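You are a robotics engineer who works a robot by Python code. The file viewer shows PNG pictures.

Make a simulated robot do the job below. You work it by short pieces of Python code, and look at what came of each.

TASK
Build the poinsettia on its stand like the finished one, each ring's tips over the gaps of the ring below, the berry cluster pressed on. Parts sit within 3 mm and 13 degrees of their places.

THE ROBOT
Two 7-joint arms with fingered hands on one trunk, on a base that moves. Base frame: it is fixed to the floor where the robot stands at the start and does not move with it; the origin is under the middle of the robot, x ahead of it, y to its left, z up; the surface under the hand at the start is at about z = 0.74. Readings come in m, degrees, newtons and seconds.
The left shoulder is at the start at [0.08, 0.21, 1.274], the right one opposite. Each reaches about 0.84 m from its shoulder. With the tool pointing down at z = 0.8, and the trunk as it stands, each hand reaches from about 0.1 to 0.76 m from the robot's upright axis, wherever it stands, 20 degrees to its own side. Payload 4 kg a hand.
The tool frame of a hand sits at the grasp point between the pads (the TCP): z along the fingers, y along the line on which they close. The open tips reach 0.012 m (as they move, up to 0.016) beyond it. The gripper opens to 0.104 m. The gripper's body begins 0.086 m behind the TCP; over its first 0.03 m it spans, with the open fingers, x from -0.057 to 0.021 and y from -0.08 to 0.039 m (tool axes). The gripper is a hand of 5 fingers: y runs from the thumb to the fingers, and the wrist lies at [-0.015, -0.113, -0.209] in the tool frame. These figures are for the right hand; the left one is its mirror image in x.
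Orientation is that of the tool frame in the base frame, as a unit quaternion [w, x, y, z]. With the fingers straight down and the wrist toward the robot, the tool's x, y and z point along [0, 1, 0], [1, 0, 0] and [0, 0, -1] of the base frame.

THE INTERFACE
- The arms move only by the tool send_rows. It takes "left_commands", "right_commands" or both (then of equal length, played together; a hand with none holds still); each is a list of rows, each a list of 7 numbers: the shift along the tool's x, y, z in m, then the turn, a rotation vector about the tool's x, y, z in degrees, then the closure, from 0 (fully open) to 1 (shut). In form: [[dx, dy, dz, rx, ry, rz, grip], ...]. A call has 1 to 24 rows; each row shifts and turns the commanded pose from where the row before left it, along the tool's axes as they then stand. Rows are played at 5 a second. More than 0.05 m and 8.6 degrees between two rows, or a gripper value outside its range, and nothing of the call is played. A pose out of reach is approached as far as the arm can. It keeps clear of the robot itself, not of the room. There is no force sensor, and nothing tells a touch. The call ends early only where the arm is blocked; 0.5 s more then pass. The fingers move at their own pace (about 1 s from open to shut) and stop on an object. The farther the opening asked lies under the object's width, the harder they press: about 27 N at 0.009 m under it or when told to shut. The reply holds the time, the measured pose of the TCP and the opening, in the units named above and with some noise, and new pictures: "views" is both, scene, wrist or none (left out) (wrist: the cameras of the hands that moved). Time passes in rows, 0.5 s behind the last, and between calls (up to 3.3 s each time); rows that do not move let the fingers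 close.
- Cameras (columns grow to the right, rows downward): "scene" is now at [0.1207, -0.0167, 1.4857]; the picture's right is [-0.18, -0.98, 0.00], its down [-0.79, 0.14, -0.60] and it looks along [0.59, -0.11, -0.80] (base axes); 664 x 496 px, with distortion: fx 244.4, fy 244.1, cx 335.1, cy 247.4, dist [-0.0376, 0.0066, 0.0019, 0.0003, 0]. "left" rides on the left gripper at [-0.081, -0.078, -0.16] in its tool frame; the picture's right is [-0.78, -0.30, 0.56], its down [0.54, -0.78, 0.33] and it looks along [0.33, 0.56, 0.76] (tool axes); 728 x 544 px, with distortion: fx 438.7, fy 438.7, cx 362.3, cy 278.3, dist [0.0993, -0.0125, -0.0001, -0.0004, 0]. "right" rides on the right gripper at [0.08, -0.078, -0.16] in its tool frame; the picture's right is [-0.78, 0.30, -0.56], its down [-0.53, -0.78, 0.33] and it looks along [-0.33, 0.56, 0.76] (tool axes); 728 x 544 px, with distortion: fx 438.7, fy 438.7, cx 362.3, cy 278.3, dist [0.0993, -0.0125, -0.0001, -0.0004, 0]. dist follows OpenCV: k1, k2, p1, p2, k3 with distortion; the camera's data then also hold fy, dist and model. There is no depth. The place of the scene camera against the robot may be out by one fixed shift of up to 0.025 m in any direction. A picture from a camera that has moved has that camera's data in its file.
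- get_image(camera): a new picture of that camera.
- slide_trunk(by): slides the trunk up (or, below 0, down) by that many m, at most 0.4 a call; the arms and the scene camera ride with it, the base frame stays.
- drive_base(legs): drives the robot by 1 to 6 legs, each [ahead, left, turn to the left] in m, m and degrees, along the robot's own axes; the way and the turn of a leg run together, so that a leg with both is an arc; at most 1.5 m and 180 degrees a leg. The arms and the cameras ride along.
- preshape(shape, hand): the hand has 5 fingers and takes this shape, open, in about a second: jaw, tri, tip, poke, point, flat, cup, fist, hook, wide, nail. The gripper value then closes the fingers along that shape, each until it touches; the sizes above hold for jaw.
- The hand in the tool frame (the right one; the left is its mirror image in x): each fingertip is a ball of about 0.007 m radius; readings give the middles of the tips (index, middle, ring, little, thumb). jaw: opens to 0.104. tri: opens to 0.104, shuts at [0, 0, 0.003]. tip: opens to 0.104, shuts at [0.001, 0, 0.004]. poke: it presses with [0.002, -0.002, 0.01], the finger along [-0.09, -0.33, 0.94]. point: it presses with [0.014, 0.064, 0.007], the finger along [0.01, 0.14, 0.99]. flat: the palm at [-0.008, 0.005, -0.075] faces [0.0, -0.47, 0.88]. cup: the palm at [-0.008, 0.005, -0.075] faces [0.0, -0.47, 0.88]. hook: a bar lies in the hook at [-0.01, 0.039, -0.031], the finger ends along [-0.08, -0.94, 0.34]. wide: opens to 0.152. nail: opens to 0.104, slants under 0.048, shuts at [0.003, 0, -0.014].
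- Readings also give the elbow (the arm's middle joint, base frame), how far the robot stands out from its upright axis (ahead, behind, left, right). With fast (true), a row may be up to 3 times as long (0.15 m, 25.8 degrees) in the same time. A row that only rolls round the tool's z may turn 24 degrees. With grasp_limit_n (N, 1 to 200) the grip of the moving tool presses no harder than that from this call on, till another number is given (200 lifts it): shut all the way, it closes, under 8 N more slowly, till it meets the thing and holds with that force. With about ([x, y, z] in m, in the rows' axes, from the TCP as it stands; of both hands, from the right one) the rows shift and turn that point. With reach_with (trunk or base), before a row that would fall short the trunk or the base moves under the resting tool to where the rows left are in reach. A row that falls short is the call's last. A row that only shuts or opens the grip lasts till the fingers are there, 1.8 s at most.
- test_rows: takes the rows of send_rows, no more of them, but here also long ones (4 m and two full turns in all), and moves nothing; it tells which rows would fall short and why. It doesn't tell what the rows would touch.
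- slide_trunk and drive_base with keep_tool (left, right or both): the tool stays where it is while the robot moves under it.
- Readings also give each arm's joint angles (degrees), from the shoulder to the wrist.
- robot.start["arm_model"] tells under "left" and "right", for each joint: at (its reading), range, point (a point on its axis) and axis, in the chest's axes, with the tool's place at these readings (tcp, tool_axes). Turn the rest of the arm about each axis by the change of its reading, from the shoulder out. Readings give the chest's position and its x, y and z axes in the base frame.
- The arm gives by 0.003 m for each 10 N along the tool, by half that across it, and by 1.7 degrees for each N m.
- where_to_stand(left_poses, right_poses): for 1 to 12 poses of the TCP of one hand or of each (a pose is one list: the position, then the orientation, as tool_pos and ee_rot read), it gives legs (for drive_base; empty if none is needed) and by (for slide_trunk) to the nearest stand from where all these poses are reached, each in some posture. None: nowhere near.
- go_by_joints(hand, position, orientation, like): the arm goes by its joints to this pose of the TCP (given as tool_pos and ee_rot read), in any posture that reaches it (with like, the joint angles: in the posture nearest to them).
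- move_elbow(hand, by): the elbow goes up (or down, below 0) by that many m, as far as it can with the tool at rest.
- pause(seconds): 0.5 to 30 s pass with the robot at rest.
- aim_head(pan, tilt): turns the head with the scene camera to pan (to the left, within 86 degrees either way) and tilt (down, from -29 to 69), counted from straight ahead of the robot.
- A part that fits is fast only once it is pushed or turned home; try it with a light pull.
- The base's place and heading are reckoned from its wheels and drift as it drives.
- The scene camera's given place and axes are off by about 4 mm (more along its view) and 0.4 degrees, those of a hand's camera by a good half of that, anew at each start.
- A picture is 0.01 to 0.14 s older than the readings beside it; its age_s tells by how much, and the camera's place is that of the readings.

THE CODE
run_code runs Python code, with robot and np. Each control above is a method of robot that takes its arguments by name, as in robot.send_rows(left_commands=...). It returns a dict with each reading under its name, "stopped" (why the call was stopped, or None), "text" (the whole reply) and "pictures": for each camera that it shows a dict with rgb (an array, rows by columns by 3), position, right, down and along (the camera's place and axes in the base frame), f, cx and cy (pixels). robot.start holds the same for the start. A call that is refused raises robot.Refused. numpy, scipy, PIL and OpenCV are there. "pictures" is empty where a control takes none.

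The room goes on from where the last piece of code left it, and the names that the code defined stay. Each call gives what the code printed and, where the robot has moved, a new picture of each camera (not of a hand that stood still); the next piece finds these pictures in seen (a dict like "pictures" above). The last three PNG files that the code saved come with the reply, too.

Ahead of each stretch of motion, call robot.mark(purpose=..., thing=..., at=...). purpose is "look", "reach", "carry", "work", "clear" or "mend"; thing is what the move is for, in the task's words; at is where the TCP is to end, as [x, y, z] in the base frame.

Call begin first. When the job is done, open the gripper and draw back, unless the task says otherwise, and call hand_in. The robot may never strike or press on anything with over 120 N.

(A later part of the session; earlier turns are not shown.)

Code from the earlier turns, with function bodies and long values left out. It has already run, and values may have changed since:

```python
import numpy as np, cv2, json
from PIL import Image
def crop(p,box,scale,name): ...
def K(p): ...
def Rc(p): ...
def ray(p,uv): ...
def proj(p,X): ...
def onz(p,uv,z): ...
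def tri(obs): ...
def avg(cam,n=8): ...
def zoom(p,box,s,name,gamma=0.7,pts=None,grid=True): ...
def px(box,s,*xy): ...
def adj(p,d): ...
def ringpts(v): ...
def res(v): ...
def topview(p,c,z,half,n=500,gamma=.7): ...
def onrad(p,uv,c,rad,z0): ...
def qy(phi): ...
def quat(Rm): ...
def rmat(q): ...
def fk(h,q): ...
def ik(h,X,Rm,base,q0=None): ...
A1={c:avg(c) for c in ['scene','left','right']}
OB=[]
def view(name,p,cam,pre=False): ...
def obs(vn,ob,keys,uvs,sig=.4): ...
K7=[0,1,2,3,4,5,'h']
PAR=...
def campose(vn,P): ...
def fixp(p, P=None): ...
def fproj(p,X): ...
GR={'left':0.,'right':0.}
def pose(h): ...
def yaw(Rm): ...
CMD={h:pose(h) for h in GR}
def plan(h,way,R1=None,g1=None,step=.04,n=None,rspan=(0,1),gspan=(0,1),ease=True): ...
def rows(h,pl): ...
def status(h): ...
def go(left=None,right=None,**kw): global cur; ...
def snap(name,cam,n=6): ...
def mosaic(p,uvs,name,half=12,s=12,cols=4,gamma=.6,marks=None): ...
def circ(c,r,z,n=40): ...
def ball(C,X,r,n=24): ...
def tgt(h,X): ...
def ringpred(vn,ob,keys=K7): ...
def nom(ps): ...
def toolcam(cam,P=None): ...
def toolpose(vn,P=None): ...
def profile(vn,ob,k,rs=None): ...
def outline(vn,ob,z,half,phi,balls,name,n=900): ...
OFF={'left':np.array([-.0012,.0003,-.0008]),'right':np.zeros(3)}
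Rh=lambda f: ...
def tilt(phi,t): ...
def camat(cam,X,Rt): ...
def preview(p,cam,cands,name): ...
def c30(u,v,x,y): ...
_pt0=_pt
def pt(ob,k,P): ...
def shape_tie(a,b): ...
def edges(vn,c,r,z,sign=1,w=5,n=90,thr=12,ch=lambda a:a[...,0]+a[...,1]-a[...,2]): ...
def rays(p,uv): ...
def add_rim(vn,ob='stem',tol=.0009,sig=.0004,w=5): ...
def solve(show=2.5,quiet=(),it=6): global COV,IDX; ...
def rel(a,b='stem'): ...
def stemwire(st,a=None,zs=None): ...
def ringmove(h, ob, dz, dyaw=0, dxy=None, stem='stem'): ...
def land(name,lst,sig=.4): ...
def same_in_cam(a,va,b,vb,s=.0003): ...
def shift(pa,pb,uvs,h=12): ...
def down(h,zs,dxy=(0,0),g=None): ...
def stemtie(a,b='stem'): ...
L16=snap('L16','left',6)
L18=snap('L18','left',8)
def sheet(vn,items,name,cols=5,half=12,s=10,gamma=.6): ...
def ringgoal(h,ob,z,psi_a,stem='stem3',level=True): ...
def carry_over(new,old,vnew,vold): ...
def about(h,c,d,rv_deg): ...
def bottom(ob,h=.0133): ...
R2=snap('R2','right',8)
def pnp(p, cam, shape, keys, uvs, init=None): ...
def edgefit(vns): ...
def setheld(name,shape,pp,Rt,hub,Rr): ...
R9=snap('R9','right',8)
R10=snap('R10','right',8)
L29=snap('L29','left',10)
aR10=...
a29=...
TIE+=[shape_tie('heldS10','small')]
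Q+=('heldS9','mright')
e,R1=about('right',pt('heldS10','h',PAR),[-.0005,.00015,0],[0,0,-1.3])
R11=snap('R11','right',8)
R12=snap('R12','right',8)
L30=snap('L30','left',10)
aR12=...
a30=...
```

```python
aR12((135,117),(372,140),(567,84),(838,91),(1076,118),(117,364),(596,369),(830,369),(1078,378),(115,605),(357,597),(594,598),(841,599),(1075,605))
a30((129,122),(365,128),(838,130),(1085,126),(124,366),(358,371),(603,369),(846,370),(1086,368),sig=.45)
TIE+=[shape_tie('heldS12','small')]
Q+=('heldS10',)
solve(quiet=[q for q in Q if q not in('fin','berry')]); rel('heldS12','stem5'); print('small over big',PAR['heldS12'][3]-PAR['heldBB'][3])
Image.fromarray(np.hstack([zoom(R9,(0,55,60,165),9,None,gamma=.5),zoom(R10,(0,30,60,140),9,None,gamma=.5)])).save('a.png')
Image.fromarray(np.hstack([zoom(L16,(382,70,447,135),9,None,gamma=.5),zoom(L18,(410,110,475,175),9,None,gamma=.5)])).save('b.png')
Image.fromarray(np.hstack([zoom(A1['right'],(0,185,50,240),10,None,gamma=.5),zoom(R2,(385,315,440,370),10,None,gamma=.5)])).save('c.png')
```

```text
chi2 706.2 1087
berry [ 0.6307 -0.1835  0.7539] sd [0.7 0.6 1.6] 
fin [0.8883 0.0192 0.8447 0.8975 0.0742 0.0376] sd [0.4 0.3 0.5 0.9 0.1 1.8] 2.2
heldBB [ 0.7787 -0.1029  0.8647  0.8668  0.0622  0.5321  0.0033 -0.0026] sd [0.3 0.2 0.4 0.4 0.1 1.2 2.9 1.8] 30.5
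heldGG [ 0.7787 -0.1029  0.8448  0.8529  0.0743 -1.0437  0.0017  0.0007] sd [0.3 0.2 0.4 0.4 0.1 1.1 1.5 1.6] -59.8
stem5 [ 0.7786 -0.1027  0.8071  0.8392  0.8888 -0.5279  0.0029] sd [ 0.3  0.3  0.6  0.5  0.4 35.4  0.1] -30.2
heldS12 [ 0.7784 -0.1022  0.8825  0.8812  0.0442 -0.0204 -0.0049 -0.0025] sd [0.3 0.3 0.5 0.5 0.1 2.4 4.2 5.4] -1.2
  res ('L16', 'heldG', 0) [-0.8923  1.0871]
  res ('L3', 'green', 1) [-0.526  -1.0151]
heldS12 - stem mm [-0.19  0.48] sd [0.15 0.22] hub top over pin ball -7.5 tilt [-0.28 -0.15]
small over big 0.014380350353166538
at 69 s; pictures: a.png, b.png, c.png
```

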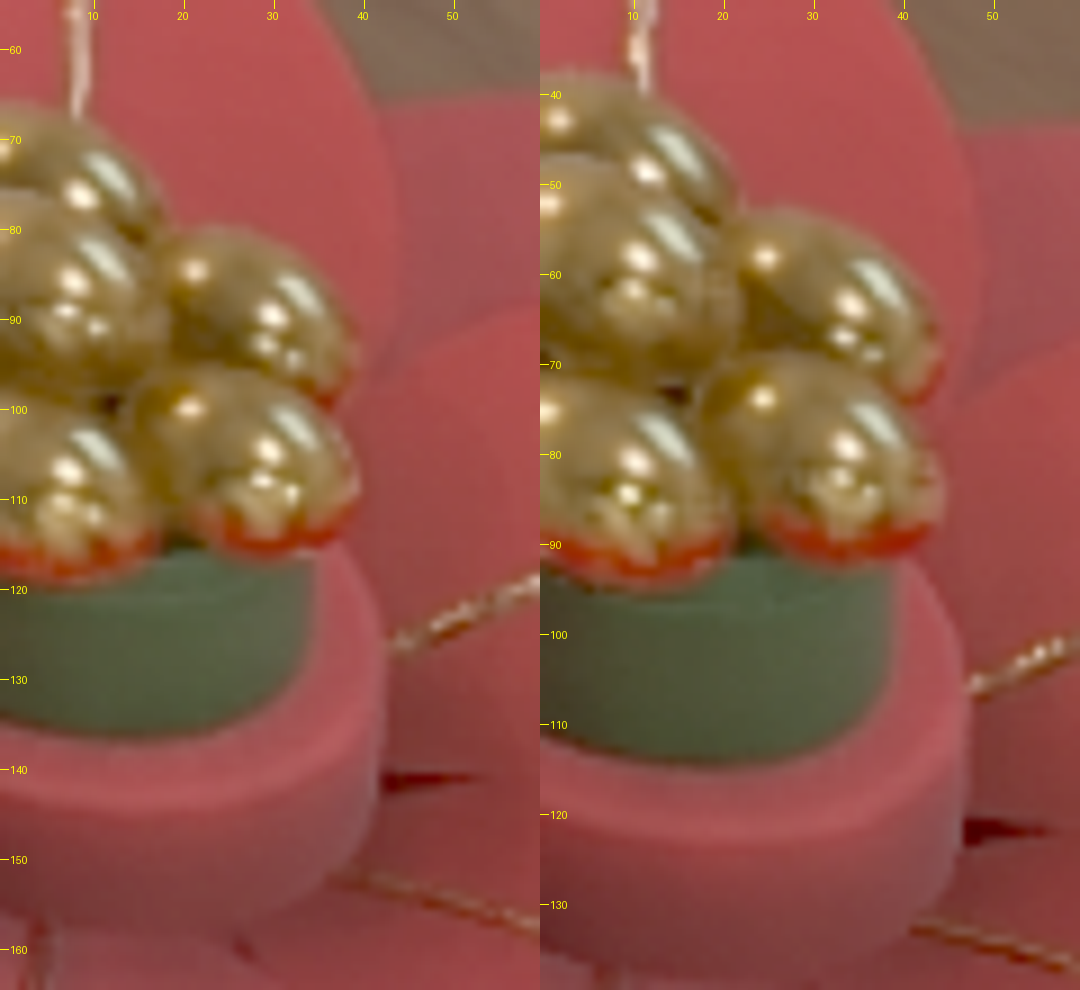

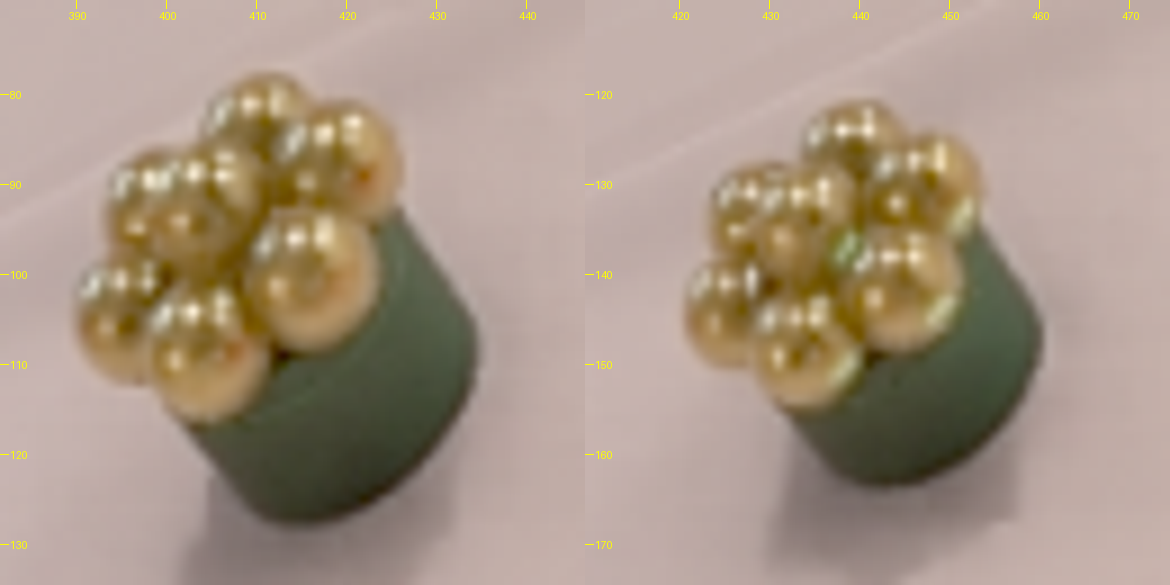

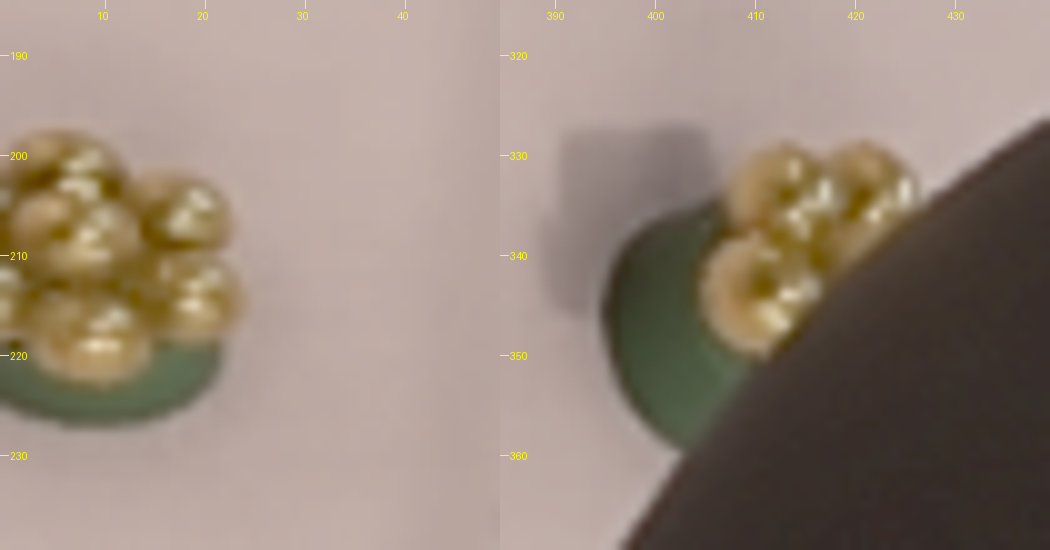

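```python
u16=px((382,70),9,(262,128),(340,160),(313,282),(210,357),(137,322),(160,205),(200,205))
u18=px((410,110),9,*[(x-585,y) for x,y in [(853,152),(930,188),(902,291),(806,352),(738,315),(760,216),(800,215)]])
d=onz(campose('L16',PAR),u16[0],.754)-onz(campose('L16',PAR),u16[3],.754)
PAR['clus']=np.array([.6307,-.1835,.754,.756,.007,np.arctan2(d[1],d[0])])
obs('L16','clus',K7,u16,.6); obs('L18','clus',K7,u18,.6)
def assign(vn,ob,uvs,sig=.6,keys=K7):
    C=campose(vn,PAR); pr=np.array([fproj(C,pt(ob,k,PAR))[0] for k in keys])
    for u in uvs: i=np.argmin(np.linalg.norm(pr-u,axis=1)); print(vn,keys[i],np.round(pr[i]-u,1)); obs(vn,ob,[keys[i]],[u],sig)
OB[:]=[o for o in OB if o[1]!='berry']; del PAR['berry']
Q+=('heldS12','heldBB','heldGG')
solve(quiet=Q)
assign('R1','clus',px((0,185),10,(62,172),(178,218),(190,298),(92,342),(78,235)))
assign('R2','clus',px((385,315),10,(280,190),(368,190),(260,292)))
assign('L27','clus',px((612,105),14,(228,425),(350,435),(535,345),(565,235)))
f=PAR['fin']; PAR['clusF']=np.array([f[0],f[1],.895,.8975,.007,f[5]]); TIE+=[shape_tie('clusF','clus'),lambda P:(P['clusF'][:2]-P['fin'][:2])/.0003]
solve(quiet=Q)
c=PAR['clus']
def cluswire(C,v,z0): return np.vstack([ball(C,pt0,.0034,14) for pt0 in [_pt0('x',k,{'x':v}) for k in K7]]+[fproj(C,circ(v,.008,z0,30)),fproj(C,circ(v,.008,z0+.011,30))])
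C=campose('L16',PAR); a=zoom(C,(382,70,447,135),9,None,gamma=.5,pts=cluswire(C,c,.7398))
C=campose('L27',PAR); b=zoom(C,(608,100,673,165),9,None,gamma=.5,pts=cluswire(C,c,.7398)); Image.fromarray(np.hstack([a,b])).save('a.png')
cf=PAR['clusF'].copy(); cf[2:4]=c[2:4]-.7398+.881
C=campose('R10',PAR); a=zoom(C,(0,30,60,140),9,None,gamma=.5,pts=cluswire(C,cf,.881))
C=campose('L0',PAR); b=zoom(C,(365,10,405,55),13,None,gamma=.5,pts=cluswire(C,cf,.881)); im=Image.new('RGB',(1080,990)); im.paste(a,(0,0)); im.paste(b,(545,0)); im.save('b.png')
```

```text
chi2 720.0 1104
stem5 [ 0.7786 -0.1027  0.8071  0.8392  0.8888 -0.5279  0.0029] sd [ 0.3  0.3  0.6  0.5  0.4 35.4  0.1] -30.2
clus [ 0.6303 -0.1832  0.7538  0.7576  0.0072 -1.6476] sd [ 0.9  1.2  1.3  1.3  0.1 14.9] -94.4
  res ('L16', 'heldG', 0) [-0.898   1.0905]
  res ('L3', 'green', 1) [-0.5259 -1.0133]
R1 4 [ 0.1 -0.4]
R1 5 [-0.1 -0.6]
R1 0 [-0.  -0.3]
R1 1 [-0.4 -0.6]
R1 h [-0.5 -0.5]
R2 3 [0.1 0.3]
R2 4 [-0.5  0.1]
R2 2 [-0.2 -0.1]
L27 4 [ 0.8 -0.3]
L27 3 [ 1.1 -0.4]
L27 2 [-0.5 -0.3]
L27 1 [-0.5  0.6]
chi2 729.1 1126
stem5 [ 0.7786 -0.1027  0.8072  0.8392  0.8888 -0.5282  0.0029] sd [ 0.3  0.3  0.6  0.5  0.4 35.4  0.1] -30.3
clus [ 0.6304 -0.1833  0.7537  0.7574  0.0073 -1.6514] sd [ 0.3  0.3  0.5  0.6  0.1 11.6] -94.6
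clusF [0.8884 0.0192 0.8944 0.8981 0.0073 0.0376] sd [  0.5   0.4 223.6 223.6   0.1 316.2] 2.2
  res ('L16', 'heldG', 0) [-0.8917  1.095 ]
  res ('L3', 'green', 1) [-0.5273 -1.021 ]
at 69 s; pictures: a.png, b.png
```

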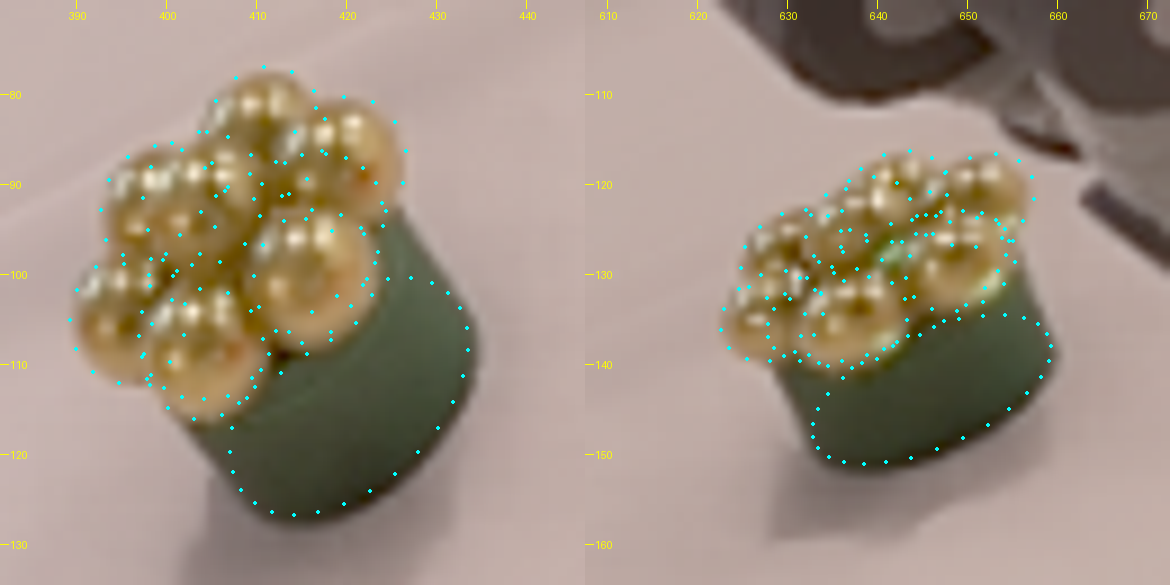

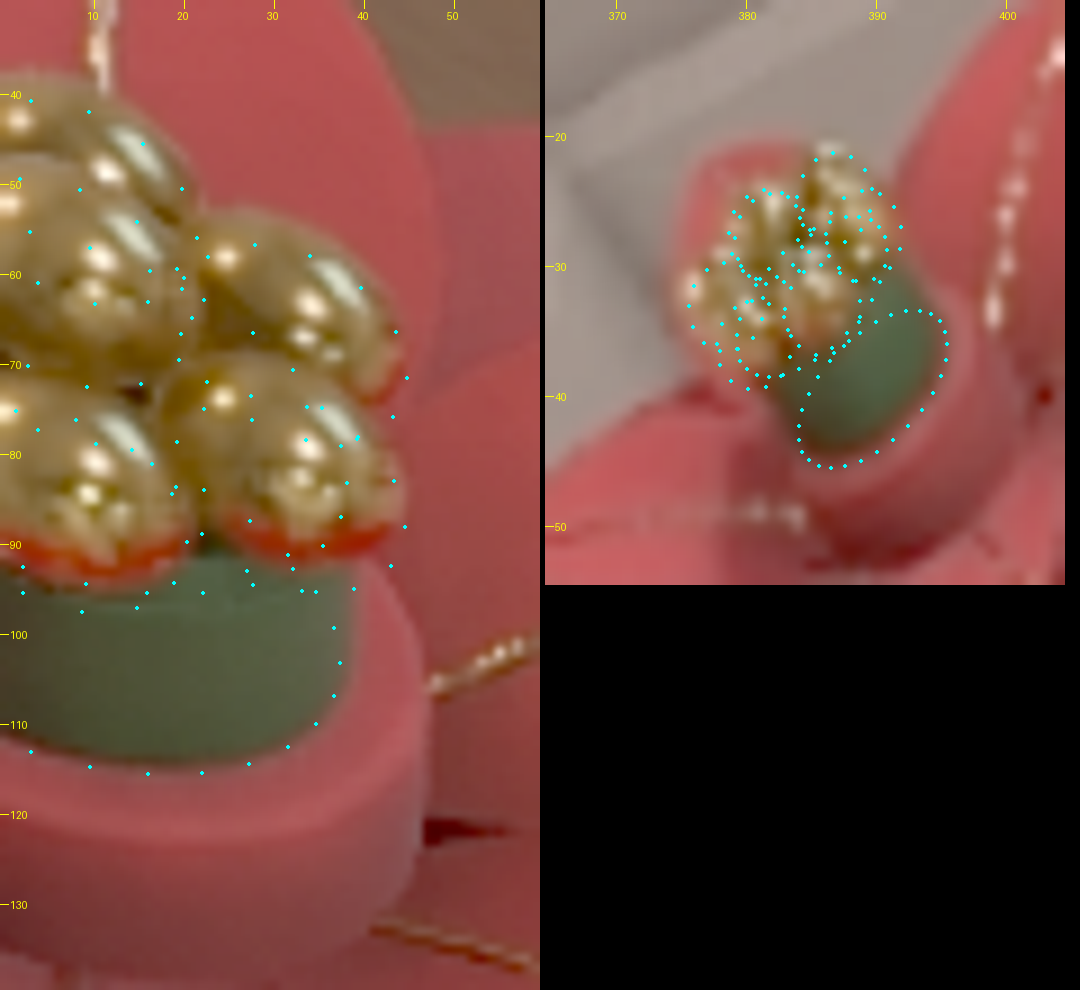

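```python
robot.mark(purpose="clear",thing="small red petal ring",at=[0.784,-0.106,0.925])
p0,R0=CMD['right']
go(right=[(p0+[0,0,-.0004],R0,.45),(p0+[0,0,-.0004],R0,.25)]+[(p0+[0,0,z],R0,.25) for z in (.004,.016,.03,.04)],grasp_limit_n=10)
R13=snap('R13','right',8); L31=snap('L31','left',10)
c=PAR['clus']; phb=np.degrees(c[5])+90; print(phb)
robot.mark(purpose="reach",thing="berry cluster",at=[float(c[0]),float(c[1]),0.755])
cur=robot.preshape(shape='tip',hand='right'); GR['right']=0; status('right')
zoom(R13,(150,250,430,544),3,'a.png',gamma=.55); zoom(L31,(290,80,460,240),6,'b.png',gamma=.5)
```

```text
right t 71.4 pos [ 0.7827 -0.1065  0.926 ] yaw -30.92 z [ 0.0334 -0.0224 -0.9992] open 0.077 cmd-meas [ 1.7  0.1 -0.7] stopped None
   tips [[0.0087, 0.0463, 0.0045], [-0.0089, 0.046, 0.0042], [-0.0247, -0.0069, -0.0557], [-0.0356, -0.0078, -0.0617], [0.0006, -0.0469, 0.0026]] q [-23.7, 45.2, -26.0, 60.4, -16.4, -83.1, 61.6] chest [0.2053, -0.019, 1.274]
-4.617995504969599
right t 72.3 pos [ 0.7827 -0.1063  0.9256] yaw -30.66 z [ 0.0354 -0.0258 -0.999 ] open 0.0974 cmd-meas [ 1.7 -0.1 -0.3] stopped None
   tips [[-0.0002, 0.0575, 0.0031], [-0.0093, -0.0036, -0.0432], [-0.0247, -0.0069, -0.0557], [-0.0356, -0.0078, -0.0617], [0.0002, -0.0595, 0.0023]] q [-23.8, 45.2, -26.0, 60.3, -16.4, -83.1, 61.6] chest [0.2053, -0.019, 1.274]
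at 72 s; pictures: scene, right, a.png, b.png
```

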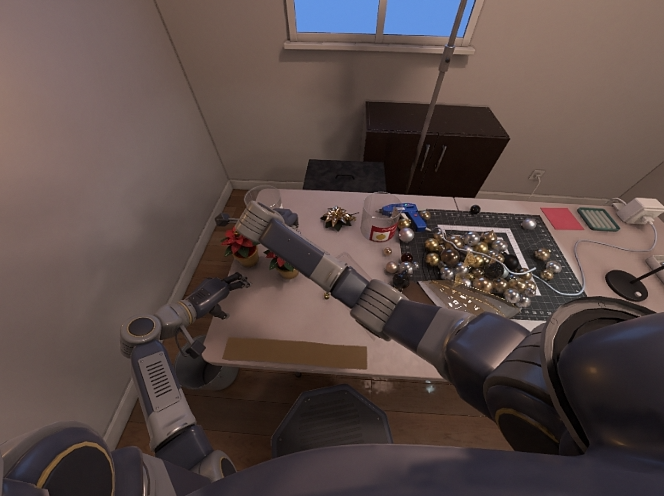

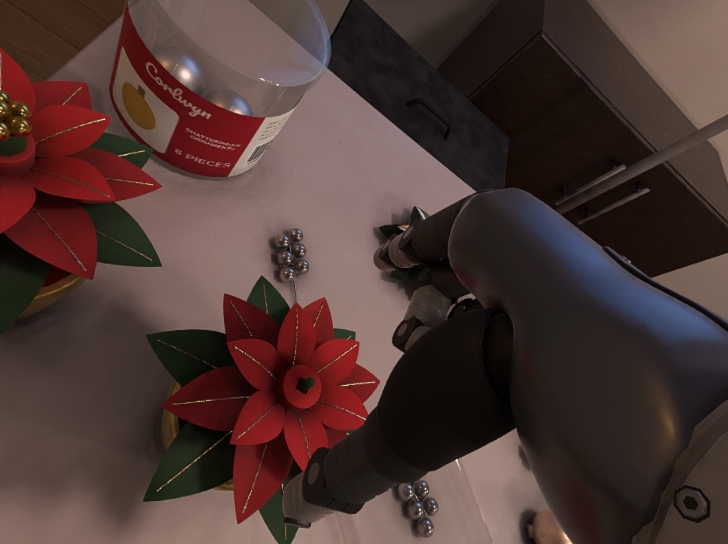

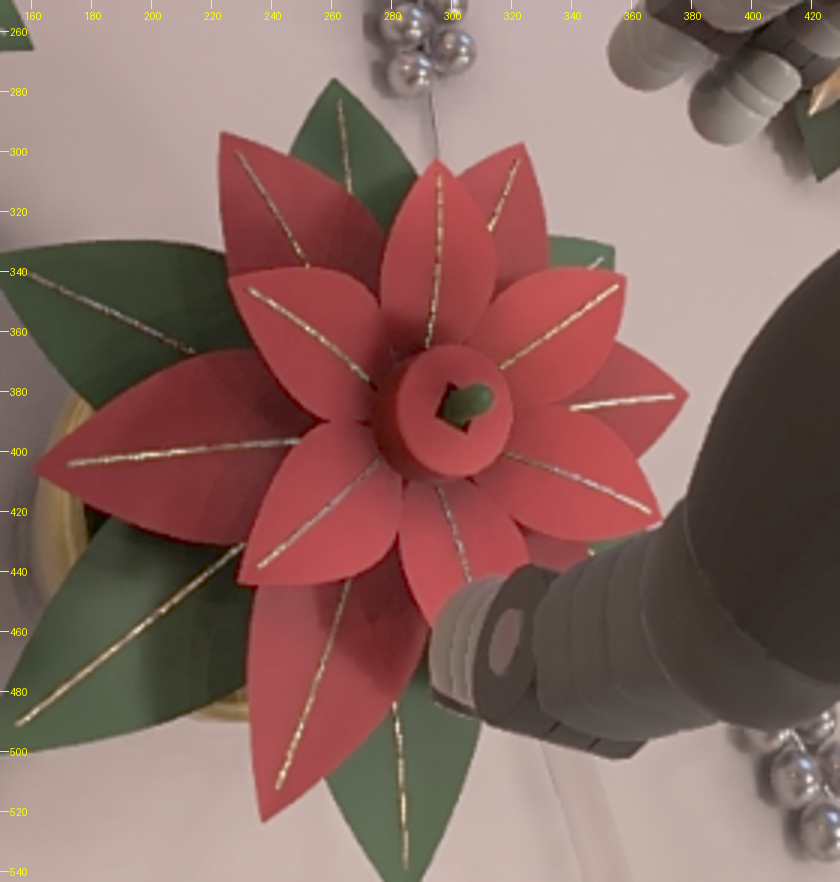

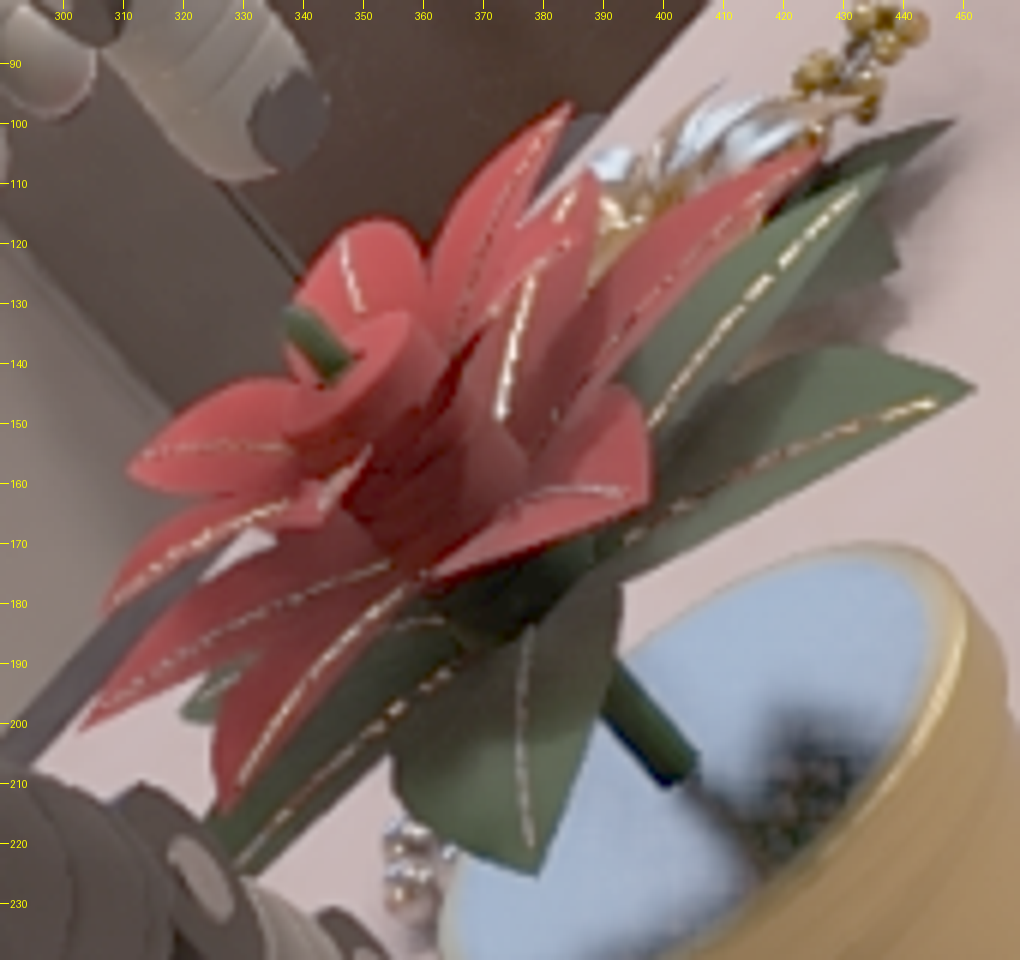

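```python
OFF['right']=np.array([.0003,-.0002,-.0012])
Xc=np.r_[c[:2],.7562]; e=Xc+OFF['right']
pl=plan('right',[[.72,-.138,.93],[.65,-.173,.895],e+[0,0,.075],e+[0,0,.03],e],tilt(phb,-.7),.62,step=.035,rspan=(0.05,.7),gspan=(0.05,.6))
go(right=pl)
R14=snap('R14','right',8); L32=snap('L32','left',8); PAR['vR14']=np.zeros(6)
C=campose('R14',PAR); T=toolcam('right'); tp=np.array(cur['right_fingertips'])
zoom(R14,(290,270,410,450),6,'a.png',gamma=.5,pts=np.vstack([fproj(C,np.array([pt('clus',k,PAR) for k in K7])),ball(T,tp[0],.007),ball(T,tp[4],.008)]))
zoom(L32,(590,70,710,190),8,'b.png',gamma=.5)
```

```text
right t 77.1 pos [ 0.6284 -0.1832  0.7554] yaw -4.78 z [ 0.0084 -0.0032 -1.    ] open 0.0401 cmd-meas [ 2.3 -0.3 -0.4] stopped None
   tips [[0.0, 0.0272, 0.0038], [-0.0087, -0.0037, -0.0467], [-0.0249, -0.007, -0.0557], [-0.0359, -0.0081, -0.0612], [-0.0002, -0.0274, 0.0027]] q [-0.3, 1.6, -25.4, 82.8, -12.6, -48.5, 21.8] chest [0.2044, -0.0184, 1.2756]
at 77 s; pictures: scene, right, a.png, b.png
```

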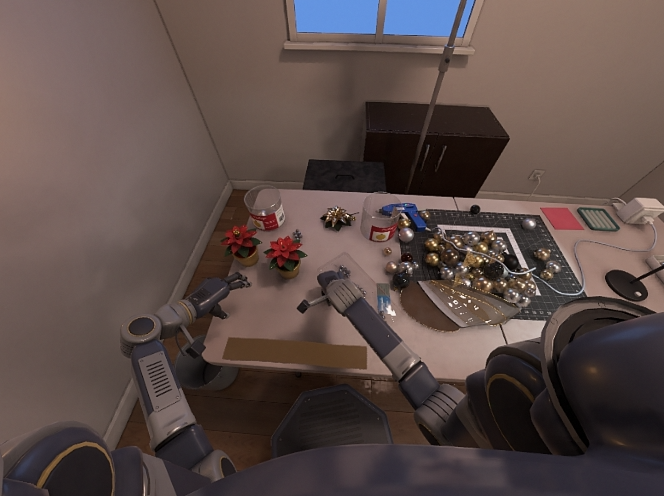

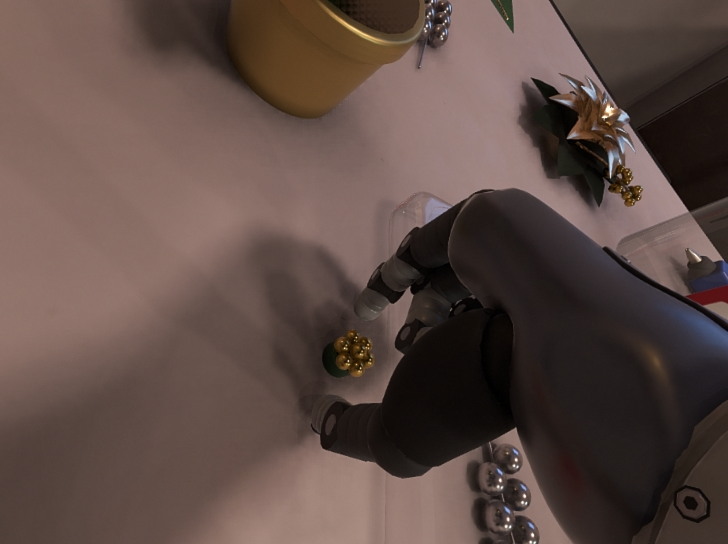

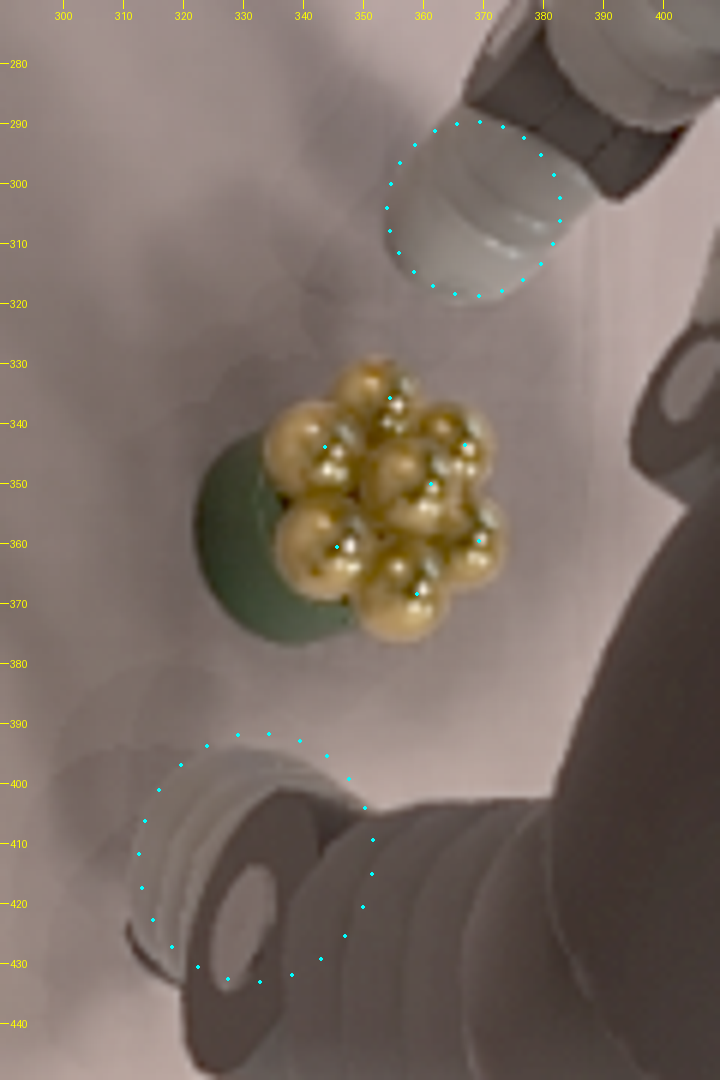

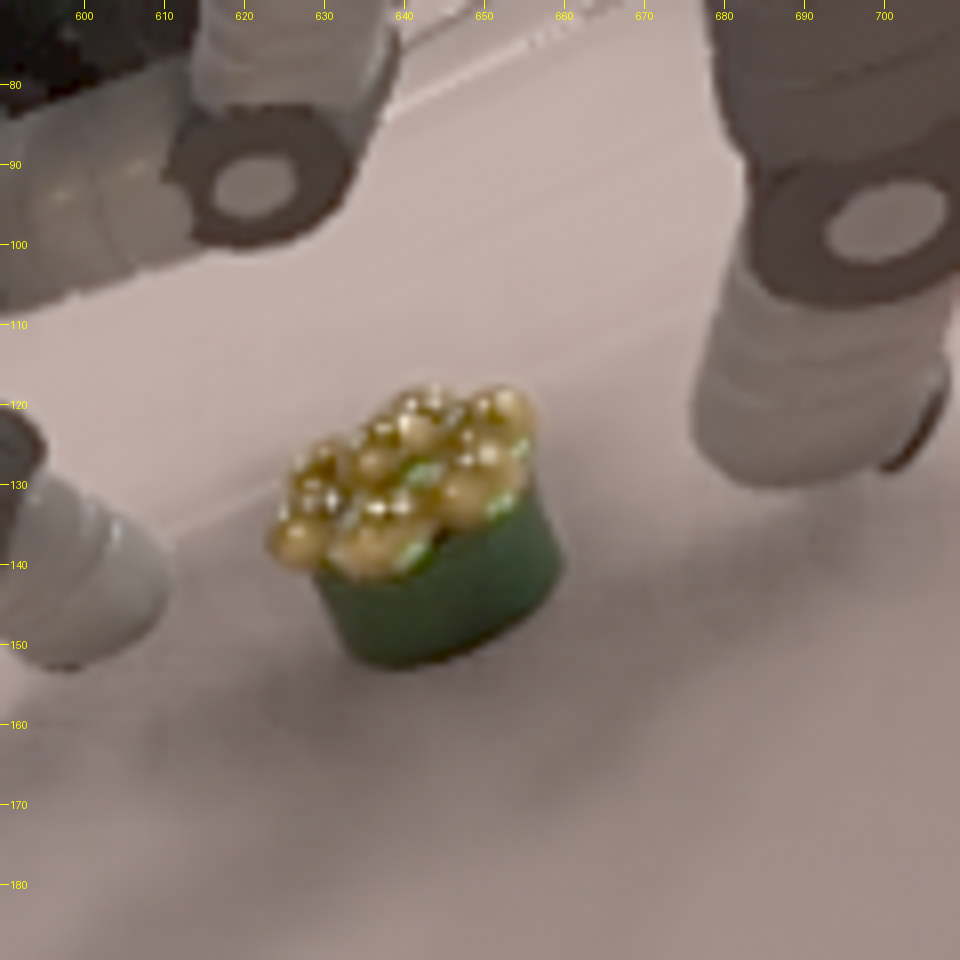

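```python
assign('R14','clus',px((290,270),6,(377,400),(447,447),(460,543),(400,594),(325,548),(313,449),(408,483)),.6)
land('berryW1',[('R14',(420,68))],.8)
PAR['vL32']=PAR['vL30'].copy()
assign('L32','clus',px((590,70),8,(305,540),(372,543),(478,492),(505,425)))
PAR['berryFi']=np.array([.657,-.1855,.752]); PAR['berryFt']=np.array([.602,-.181,.7525])
obs('R14','berryFi',['c'],[(368,305.3)],.6); obs('L32','berryFi',['c'],px((590,70),8,(75,575)),1.)
obs('R14','berryFt',['c'],[(330.5,414.5)],1.5); obs('L32','berryFt',['c'],px((590,70),8,(815,385)),1.5)
solve(quiet=Q+('clusF','stem5'))
pp,Rt=toolpose('R14'); print(pp,'cluster in tool',Rt.T@(np.r_[PAR['clus'][:2],PAR['clus'][2]]-pp)*1000,'index',Rt.T@(PAR['berryFi']-pp)*1000,'thumb',Rt.T@(PAR['berryFt']-pp)*1000)
```

```text
R14 4 [ 2.1 -0.4]
R14 5 [ 3.  -0.4]
R14 0 [ 3.2 -0.3]
R14 1 [2.8 0.1]
R14 2 [ 2.1 -0.1]
R14 3 [ 1.9 -0.3]
R14 h [3.9 0.1]
L32 4 [ 0.6 -1.4]
L32 3 [ 1.3 -1. ]
L32 2 [-0.1 -1.1]
L32 1 [-1.3  0.2]
chi2 762.8 1152
clus [ 0.6304 -0.1832  0.7535  0.7571  0.0073 -1.657 ] sd [0.3 0.3 0.5 0.5 0.1 9.3] -94.9
berryFi [ 0.6557 -0.1844  0.7533] sd [0.9 0.9 1.4] 
berryFt [ 0.6018 -0.1806  0.752 ] sd [0.8 1.5 2.1] 
  res ('L16', 'heldG', 0) [-0.9063  1.0918]
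  res ('L3', 'green', 1) [-0.5266 -1.0247]
  res ('L32', 'clus', 1) [-1.5098  0.9184]
[ 0.6304 -0.1833  0.7544] cluster in tool [0.1025 0.0263 0.9557] index [ 1.0154 25.3215  1.4616] thumb [  0.3509 -28.6865   2.1321]
at 77 s; pictures: none, as the robot has not moved
```

```python
e,R1=CMD['right']
go(right=[(e,R1,1)],grasp_limit_n=7)
R15=snap('R15','right',6); L33=snap('L33','left',6)
Image.fromarray(np.hstack([zoom(R15,(305,305,395,395),6,None,gamma=.5),zoom(L33,(600,90,690,180),6,None,gamma=.5)])).save('a.png')
```

```text
right t 79.0 pos [ 0.6283 -0.1834  0.7556] yaw -4.78 z [ 0.0084 -0.0032 -1.    ] open 0.0122 cmd-meas [ 2.4 -0.1 -0.6] stopped None
   tips [[0.0015, 0.0123, 0.0042], [-0.0092, -0.0025, -0.053], [-0.0241, -0.0062, -0.0607], [-0.0363, -0.0068, -0.0657], [-0.0003, -0.0147, 0.0028]] q [-0.3, 1.6, -25.3, 82.9, -12.6, -48.5, 21.8] chest [0.2044, -0.0184, 1.2756]
at 79 s; pictures: scene, right, a.png
```

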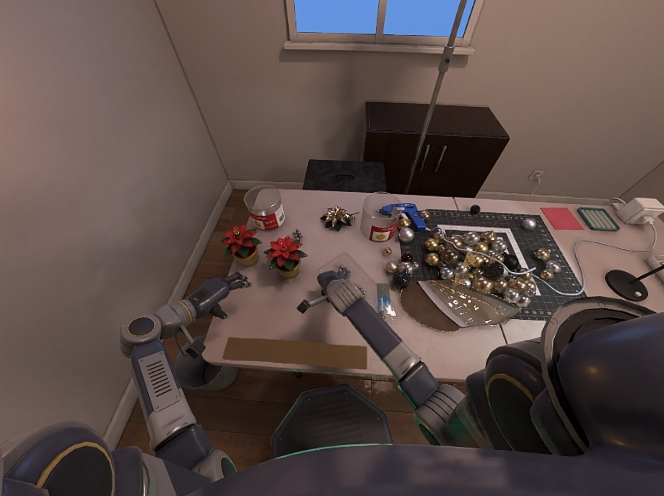

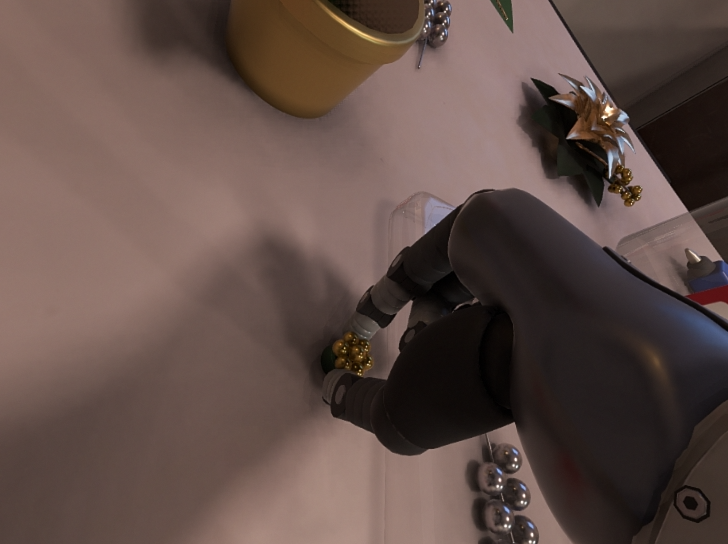

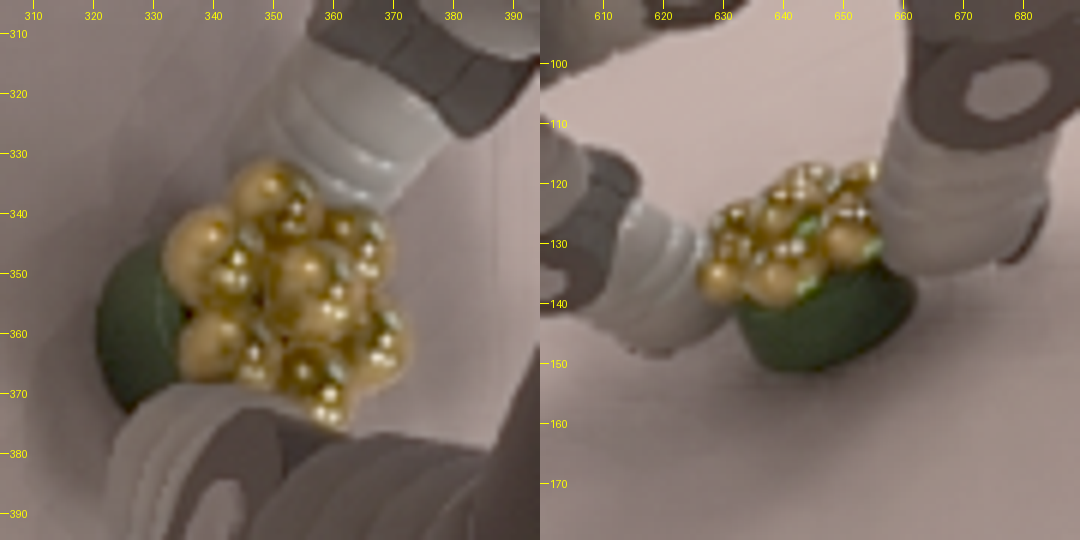

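```python
robot.mark(purpose="carry",thing="berry cluster",at=[0.779,-0.103,0.898])
e,R1=CMD['right']
go(right=[(e+[0,0,z],R1,1) for z in (.004,.012,.024,.036)])
R16=snap('R16','right',8); L34=snap('L34','left',8)
print(shift(R15,R16,[(350,350),(332,355)]))
Image.fromarray(np.hstack([zoom(R16,(310,320,385,395),8,None,gamma=.5),zoom(L34,(590,35,665,110),8,None,gamma=.5)])).save('a.png')
```

```text
right t 80.3 pos [ 0.629  -0.1837  0.7905] yaw -4.78 z [ 0.0112 -0.0033 -0.9999] open 0.0122 cmd-meas [1.7 0.2 0.5] stopped None
   tips [[0.0015, 0.0123, 0.0042], [-0.0093, -0.0018, -0.0572], [-0.0249, -0.005, -0.0647], [-0.0376, -0.0056, -0.0703], [-0.0003, -0.0147, 0.0028]] q [-0.4, 1.8, -25.2, 89.4, -11.3, -55.1, 19.9] chest [0.2044, -0.0184, 1.2756]
[(0.25, -0.25, 0.86), (0.375, -0.125, 0.66)]
at 80 s; pictures: scene, right, a.png
```

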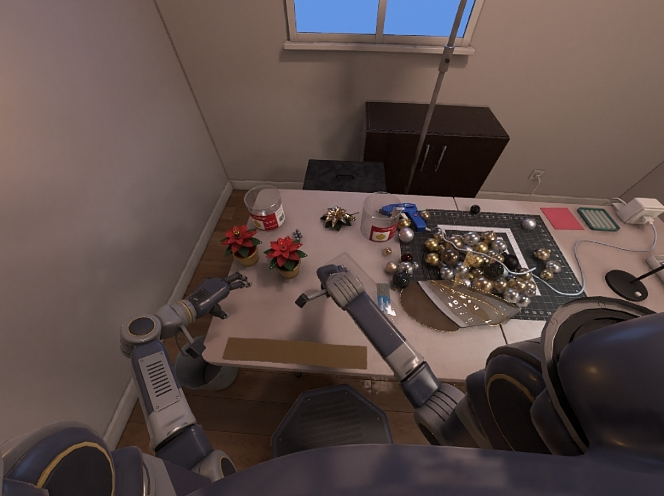

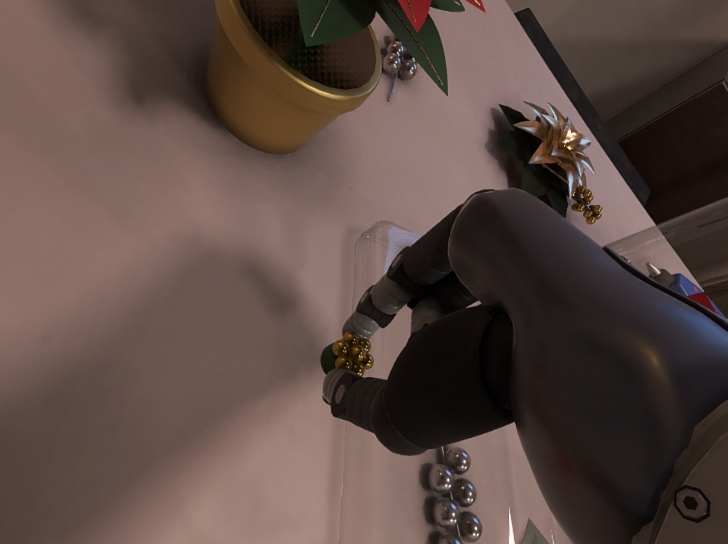

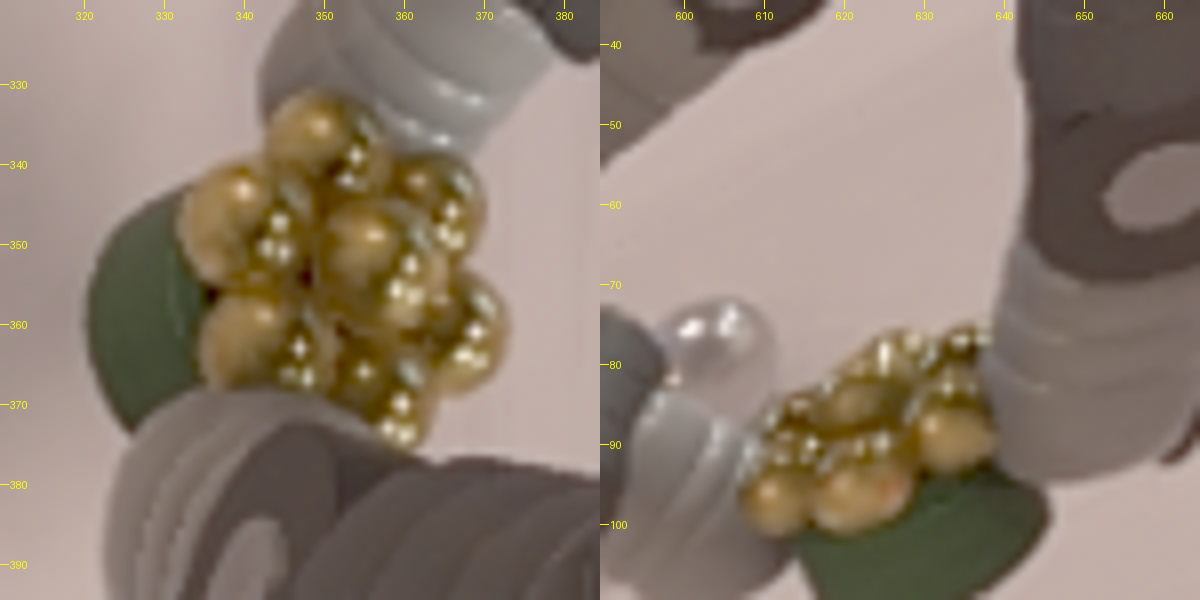

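```python
OFF['right']=np.array([.0002,-.0001,.0003])
R1=tilt(phb+34,-.7); Xp=np.r_[PAR['stem5'][:2],.895]-R1@np.array([.0003,-.0014,.0152]); e=Xp+OFF['right']; p0=CMD['right'][0]; print(e)
pl=plan('right',[p0+[.008,.004,.065],[.68,-.156,.918],[.745,-.121,.925],e],R1,step=.033,rspan=(.1,.85))
print(robot.test_rows(right_commands=rows('right',pl))['text'])
go(right=pl)
R17=snap('R17','right',10); L35=snap('L35','left',12)
for vn in ('R13','R17'): PAR['v'+vn]=np.zeros(6)
for vn in ('L31','L35'): PAR['v'+vn]=PAR['vL30'].copy()
PAR['heldSS']=PAR['heldS12'].copy()
aR17=sheet('R17',[('heldSS',k) for k in range(6)]+[('heldBB',k) for k in range(6)]+[('heldGG',k) for k in range(6)]+[('fin',k) for k in (2,3)],'a.png')
zoom(L35,(295,85,375,165),12,'b.png',gamma=.5)
zoom(R17,(300,320,385,405),11,'c.png',gamma=.5)
```

```text
[ 0.78   -0.1025  0.9105]
every row is in reach
right fingertips at the last pose, as now bent (base frame): [[0.789, -0.096, 0.907], [0.781, -0.112, 0.969], [0.786, -0.127, 0.976], [0.791, -0.138, 0.981], [0.766, -0.11, 0.908]]
right t 83.1 pos [ 0.78   -0.104   0.9098] yaw 29.33 z [ 0.0085  0.0066 -0.9999] open 0.0127 cmd-meas [0.  1.5 0.7] stopped None
   tips [[0.0015, 0.0123, 0.0042], [-0.0093, -0.0018, -0.0572], [-0.0257, -0.0058, -0.0658], [-0.037, -0.0051, -0.0704], [0.0009, -0.016, 0.0033]] q [-7.9, 41.5, -27.3, 64.5, 25.2, -65.0, -11.2] chest [0.2052, -0.0187, 1.2748]
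R17 [(0, ('heldSS', 0)), (1, ('heldSS', 1)), (2, ('heldSS', 2)), (3, ('heldSS', 3)), (4, ('heldSS', 4)), (5, ('heldSS', 5)), (6, ('heldBB', 0)), (7, ('heldBB', 1)), (8, ('heldBB', 2)), (9, ('heldBB', 3)), (10, ('heldBB', 4)), (11, ('heldBB', 5)), (12, ('heldGG', 0)), (13, ('heldGG', 1)), (14, ('heldGG', 2)), (15, ('heldGG', 3)), (16, ('heldGG', 4)), (17, ('heldGG', 5)), (18, ('fin', 2)), (19, ('fin', 3))]
at 83 s; pictures: scene, right, a.png, b.png, c.png
```

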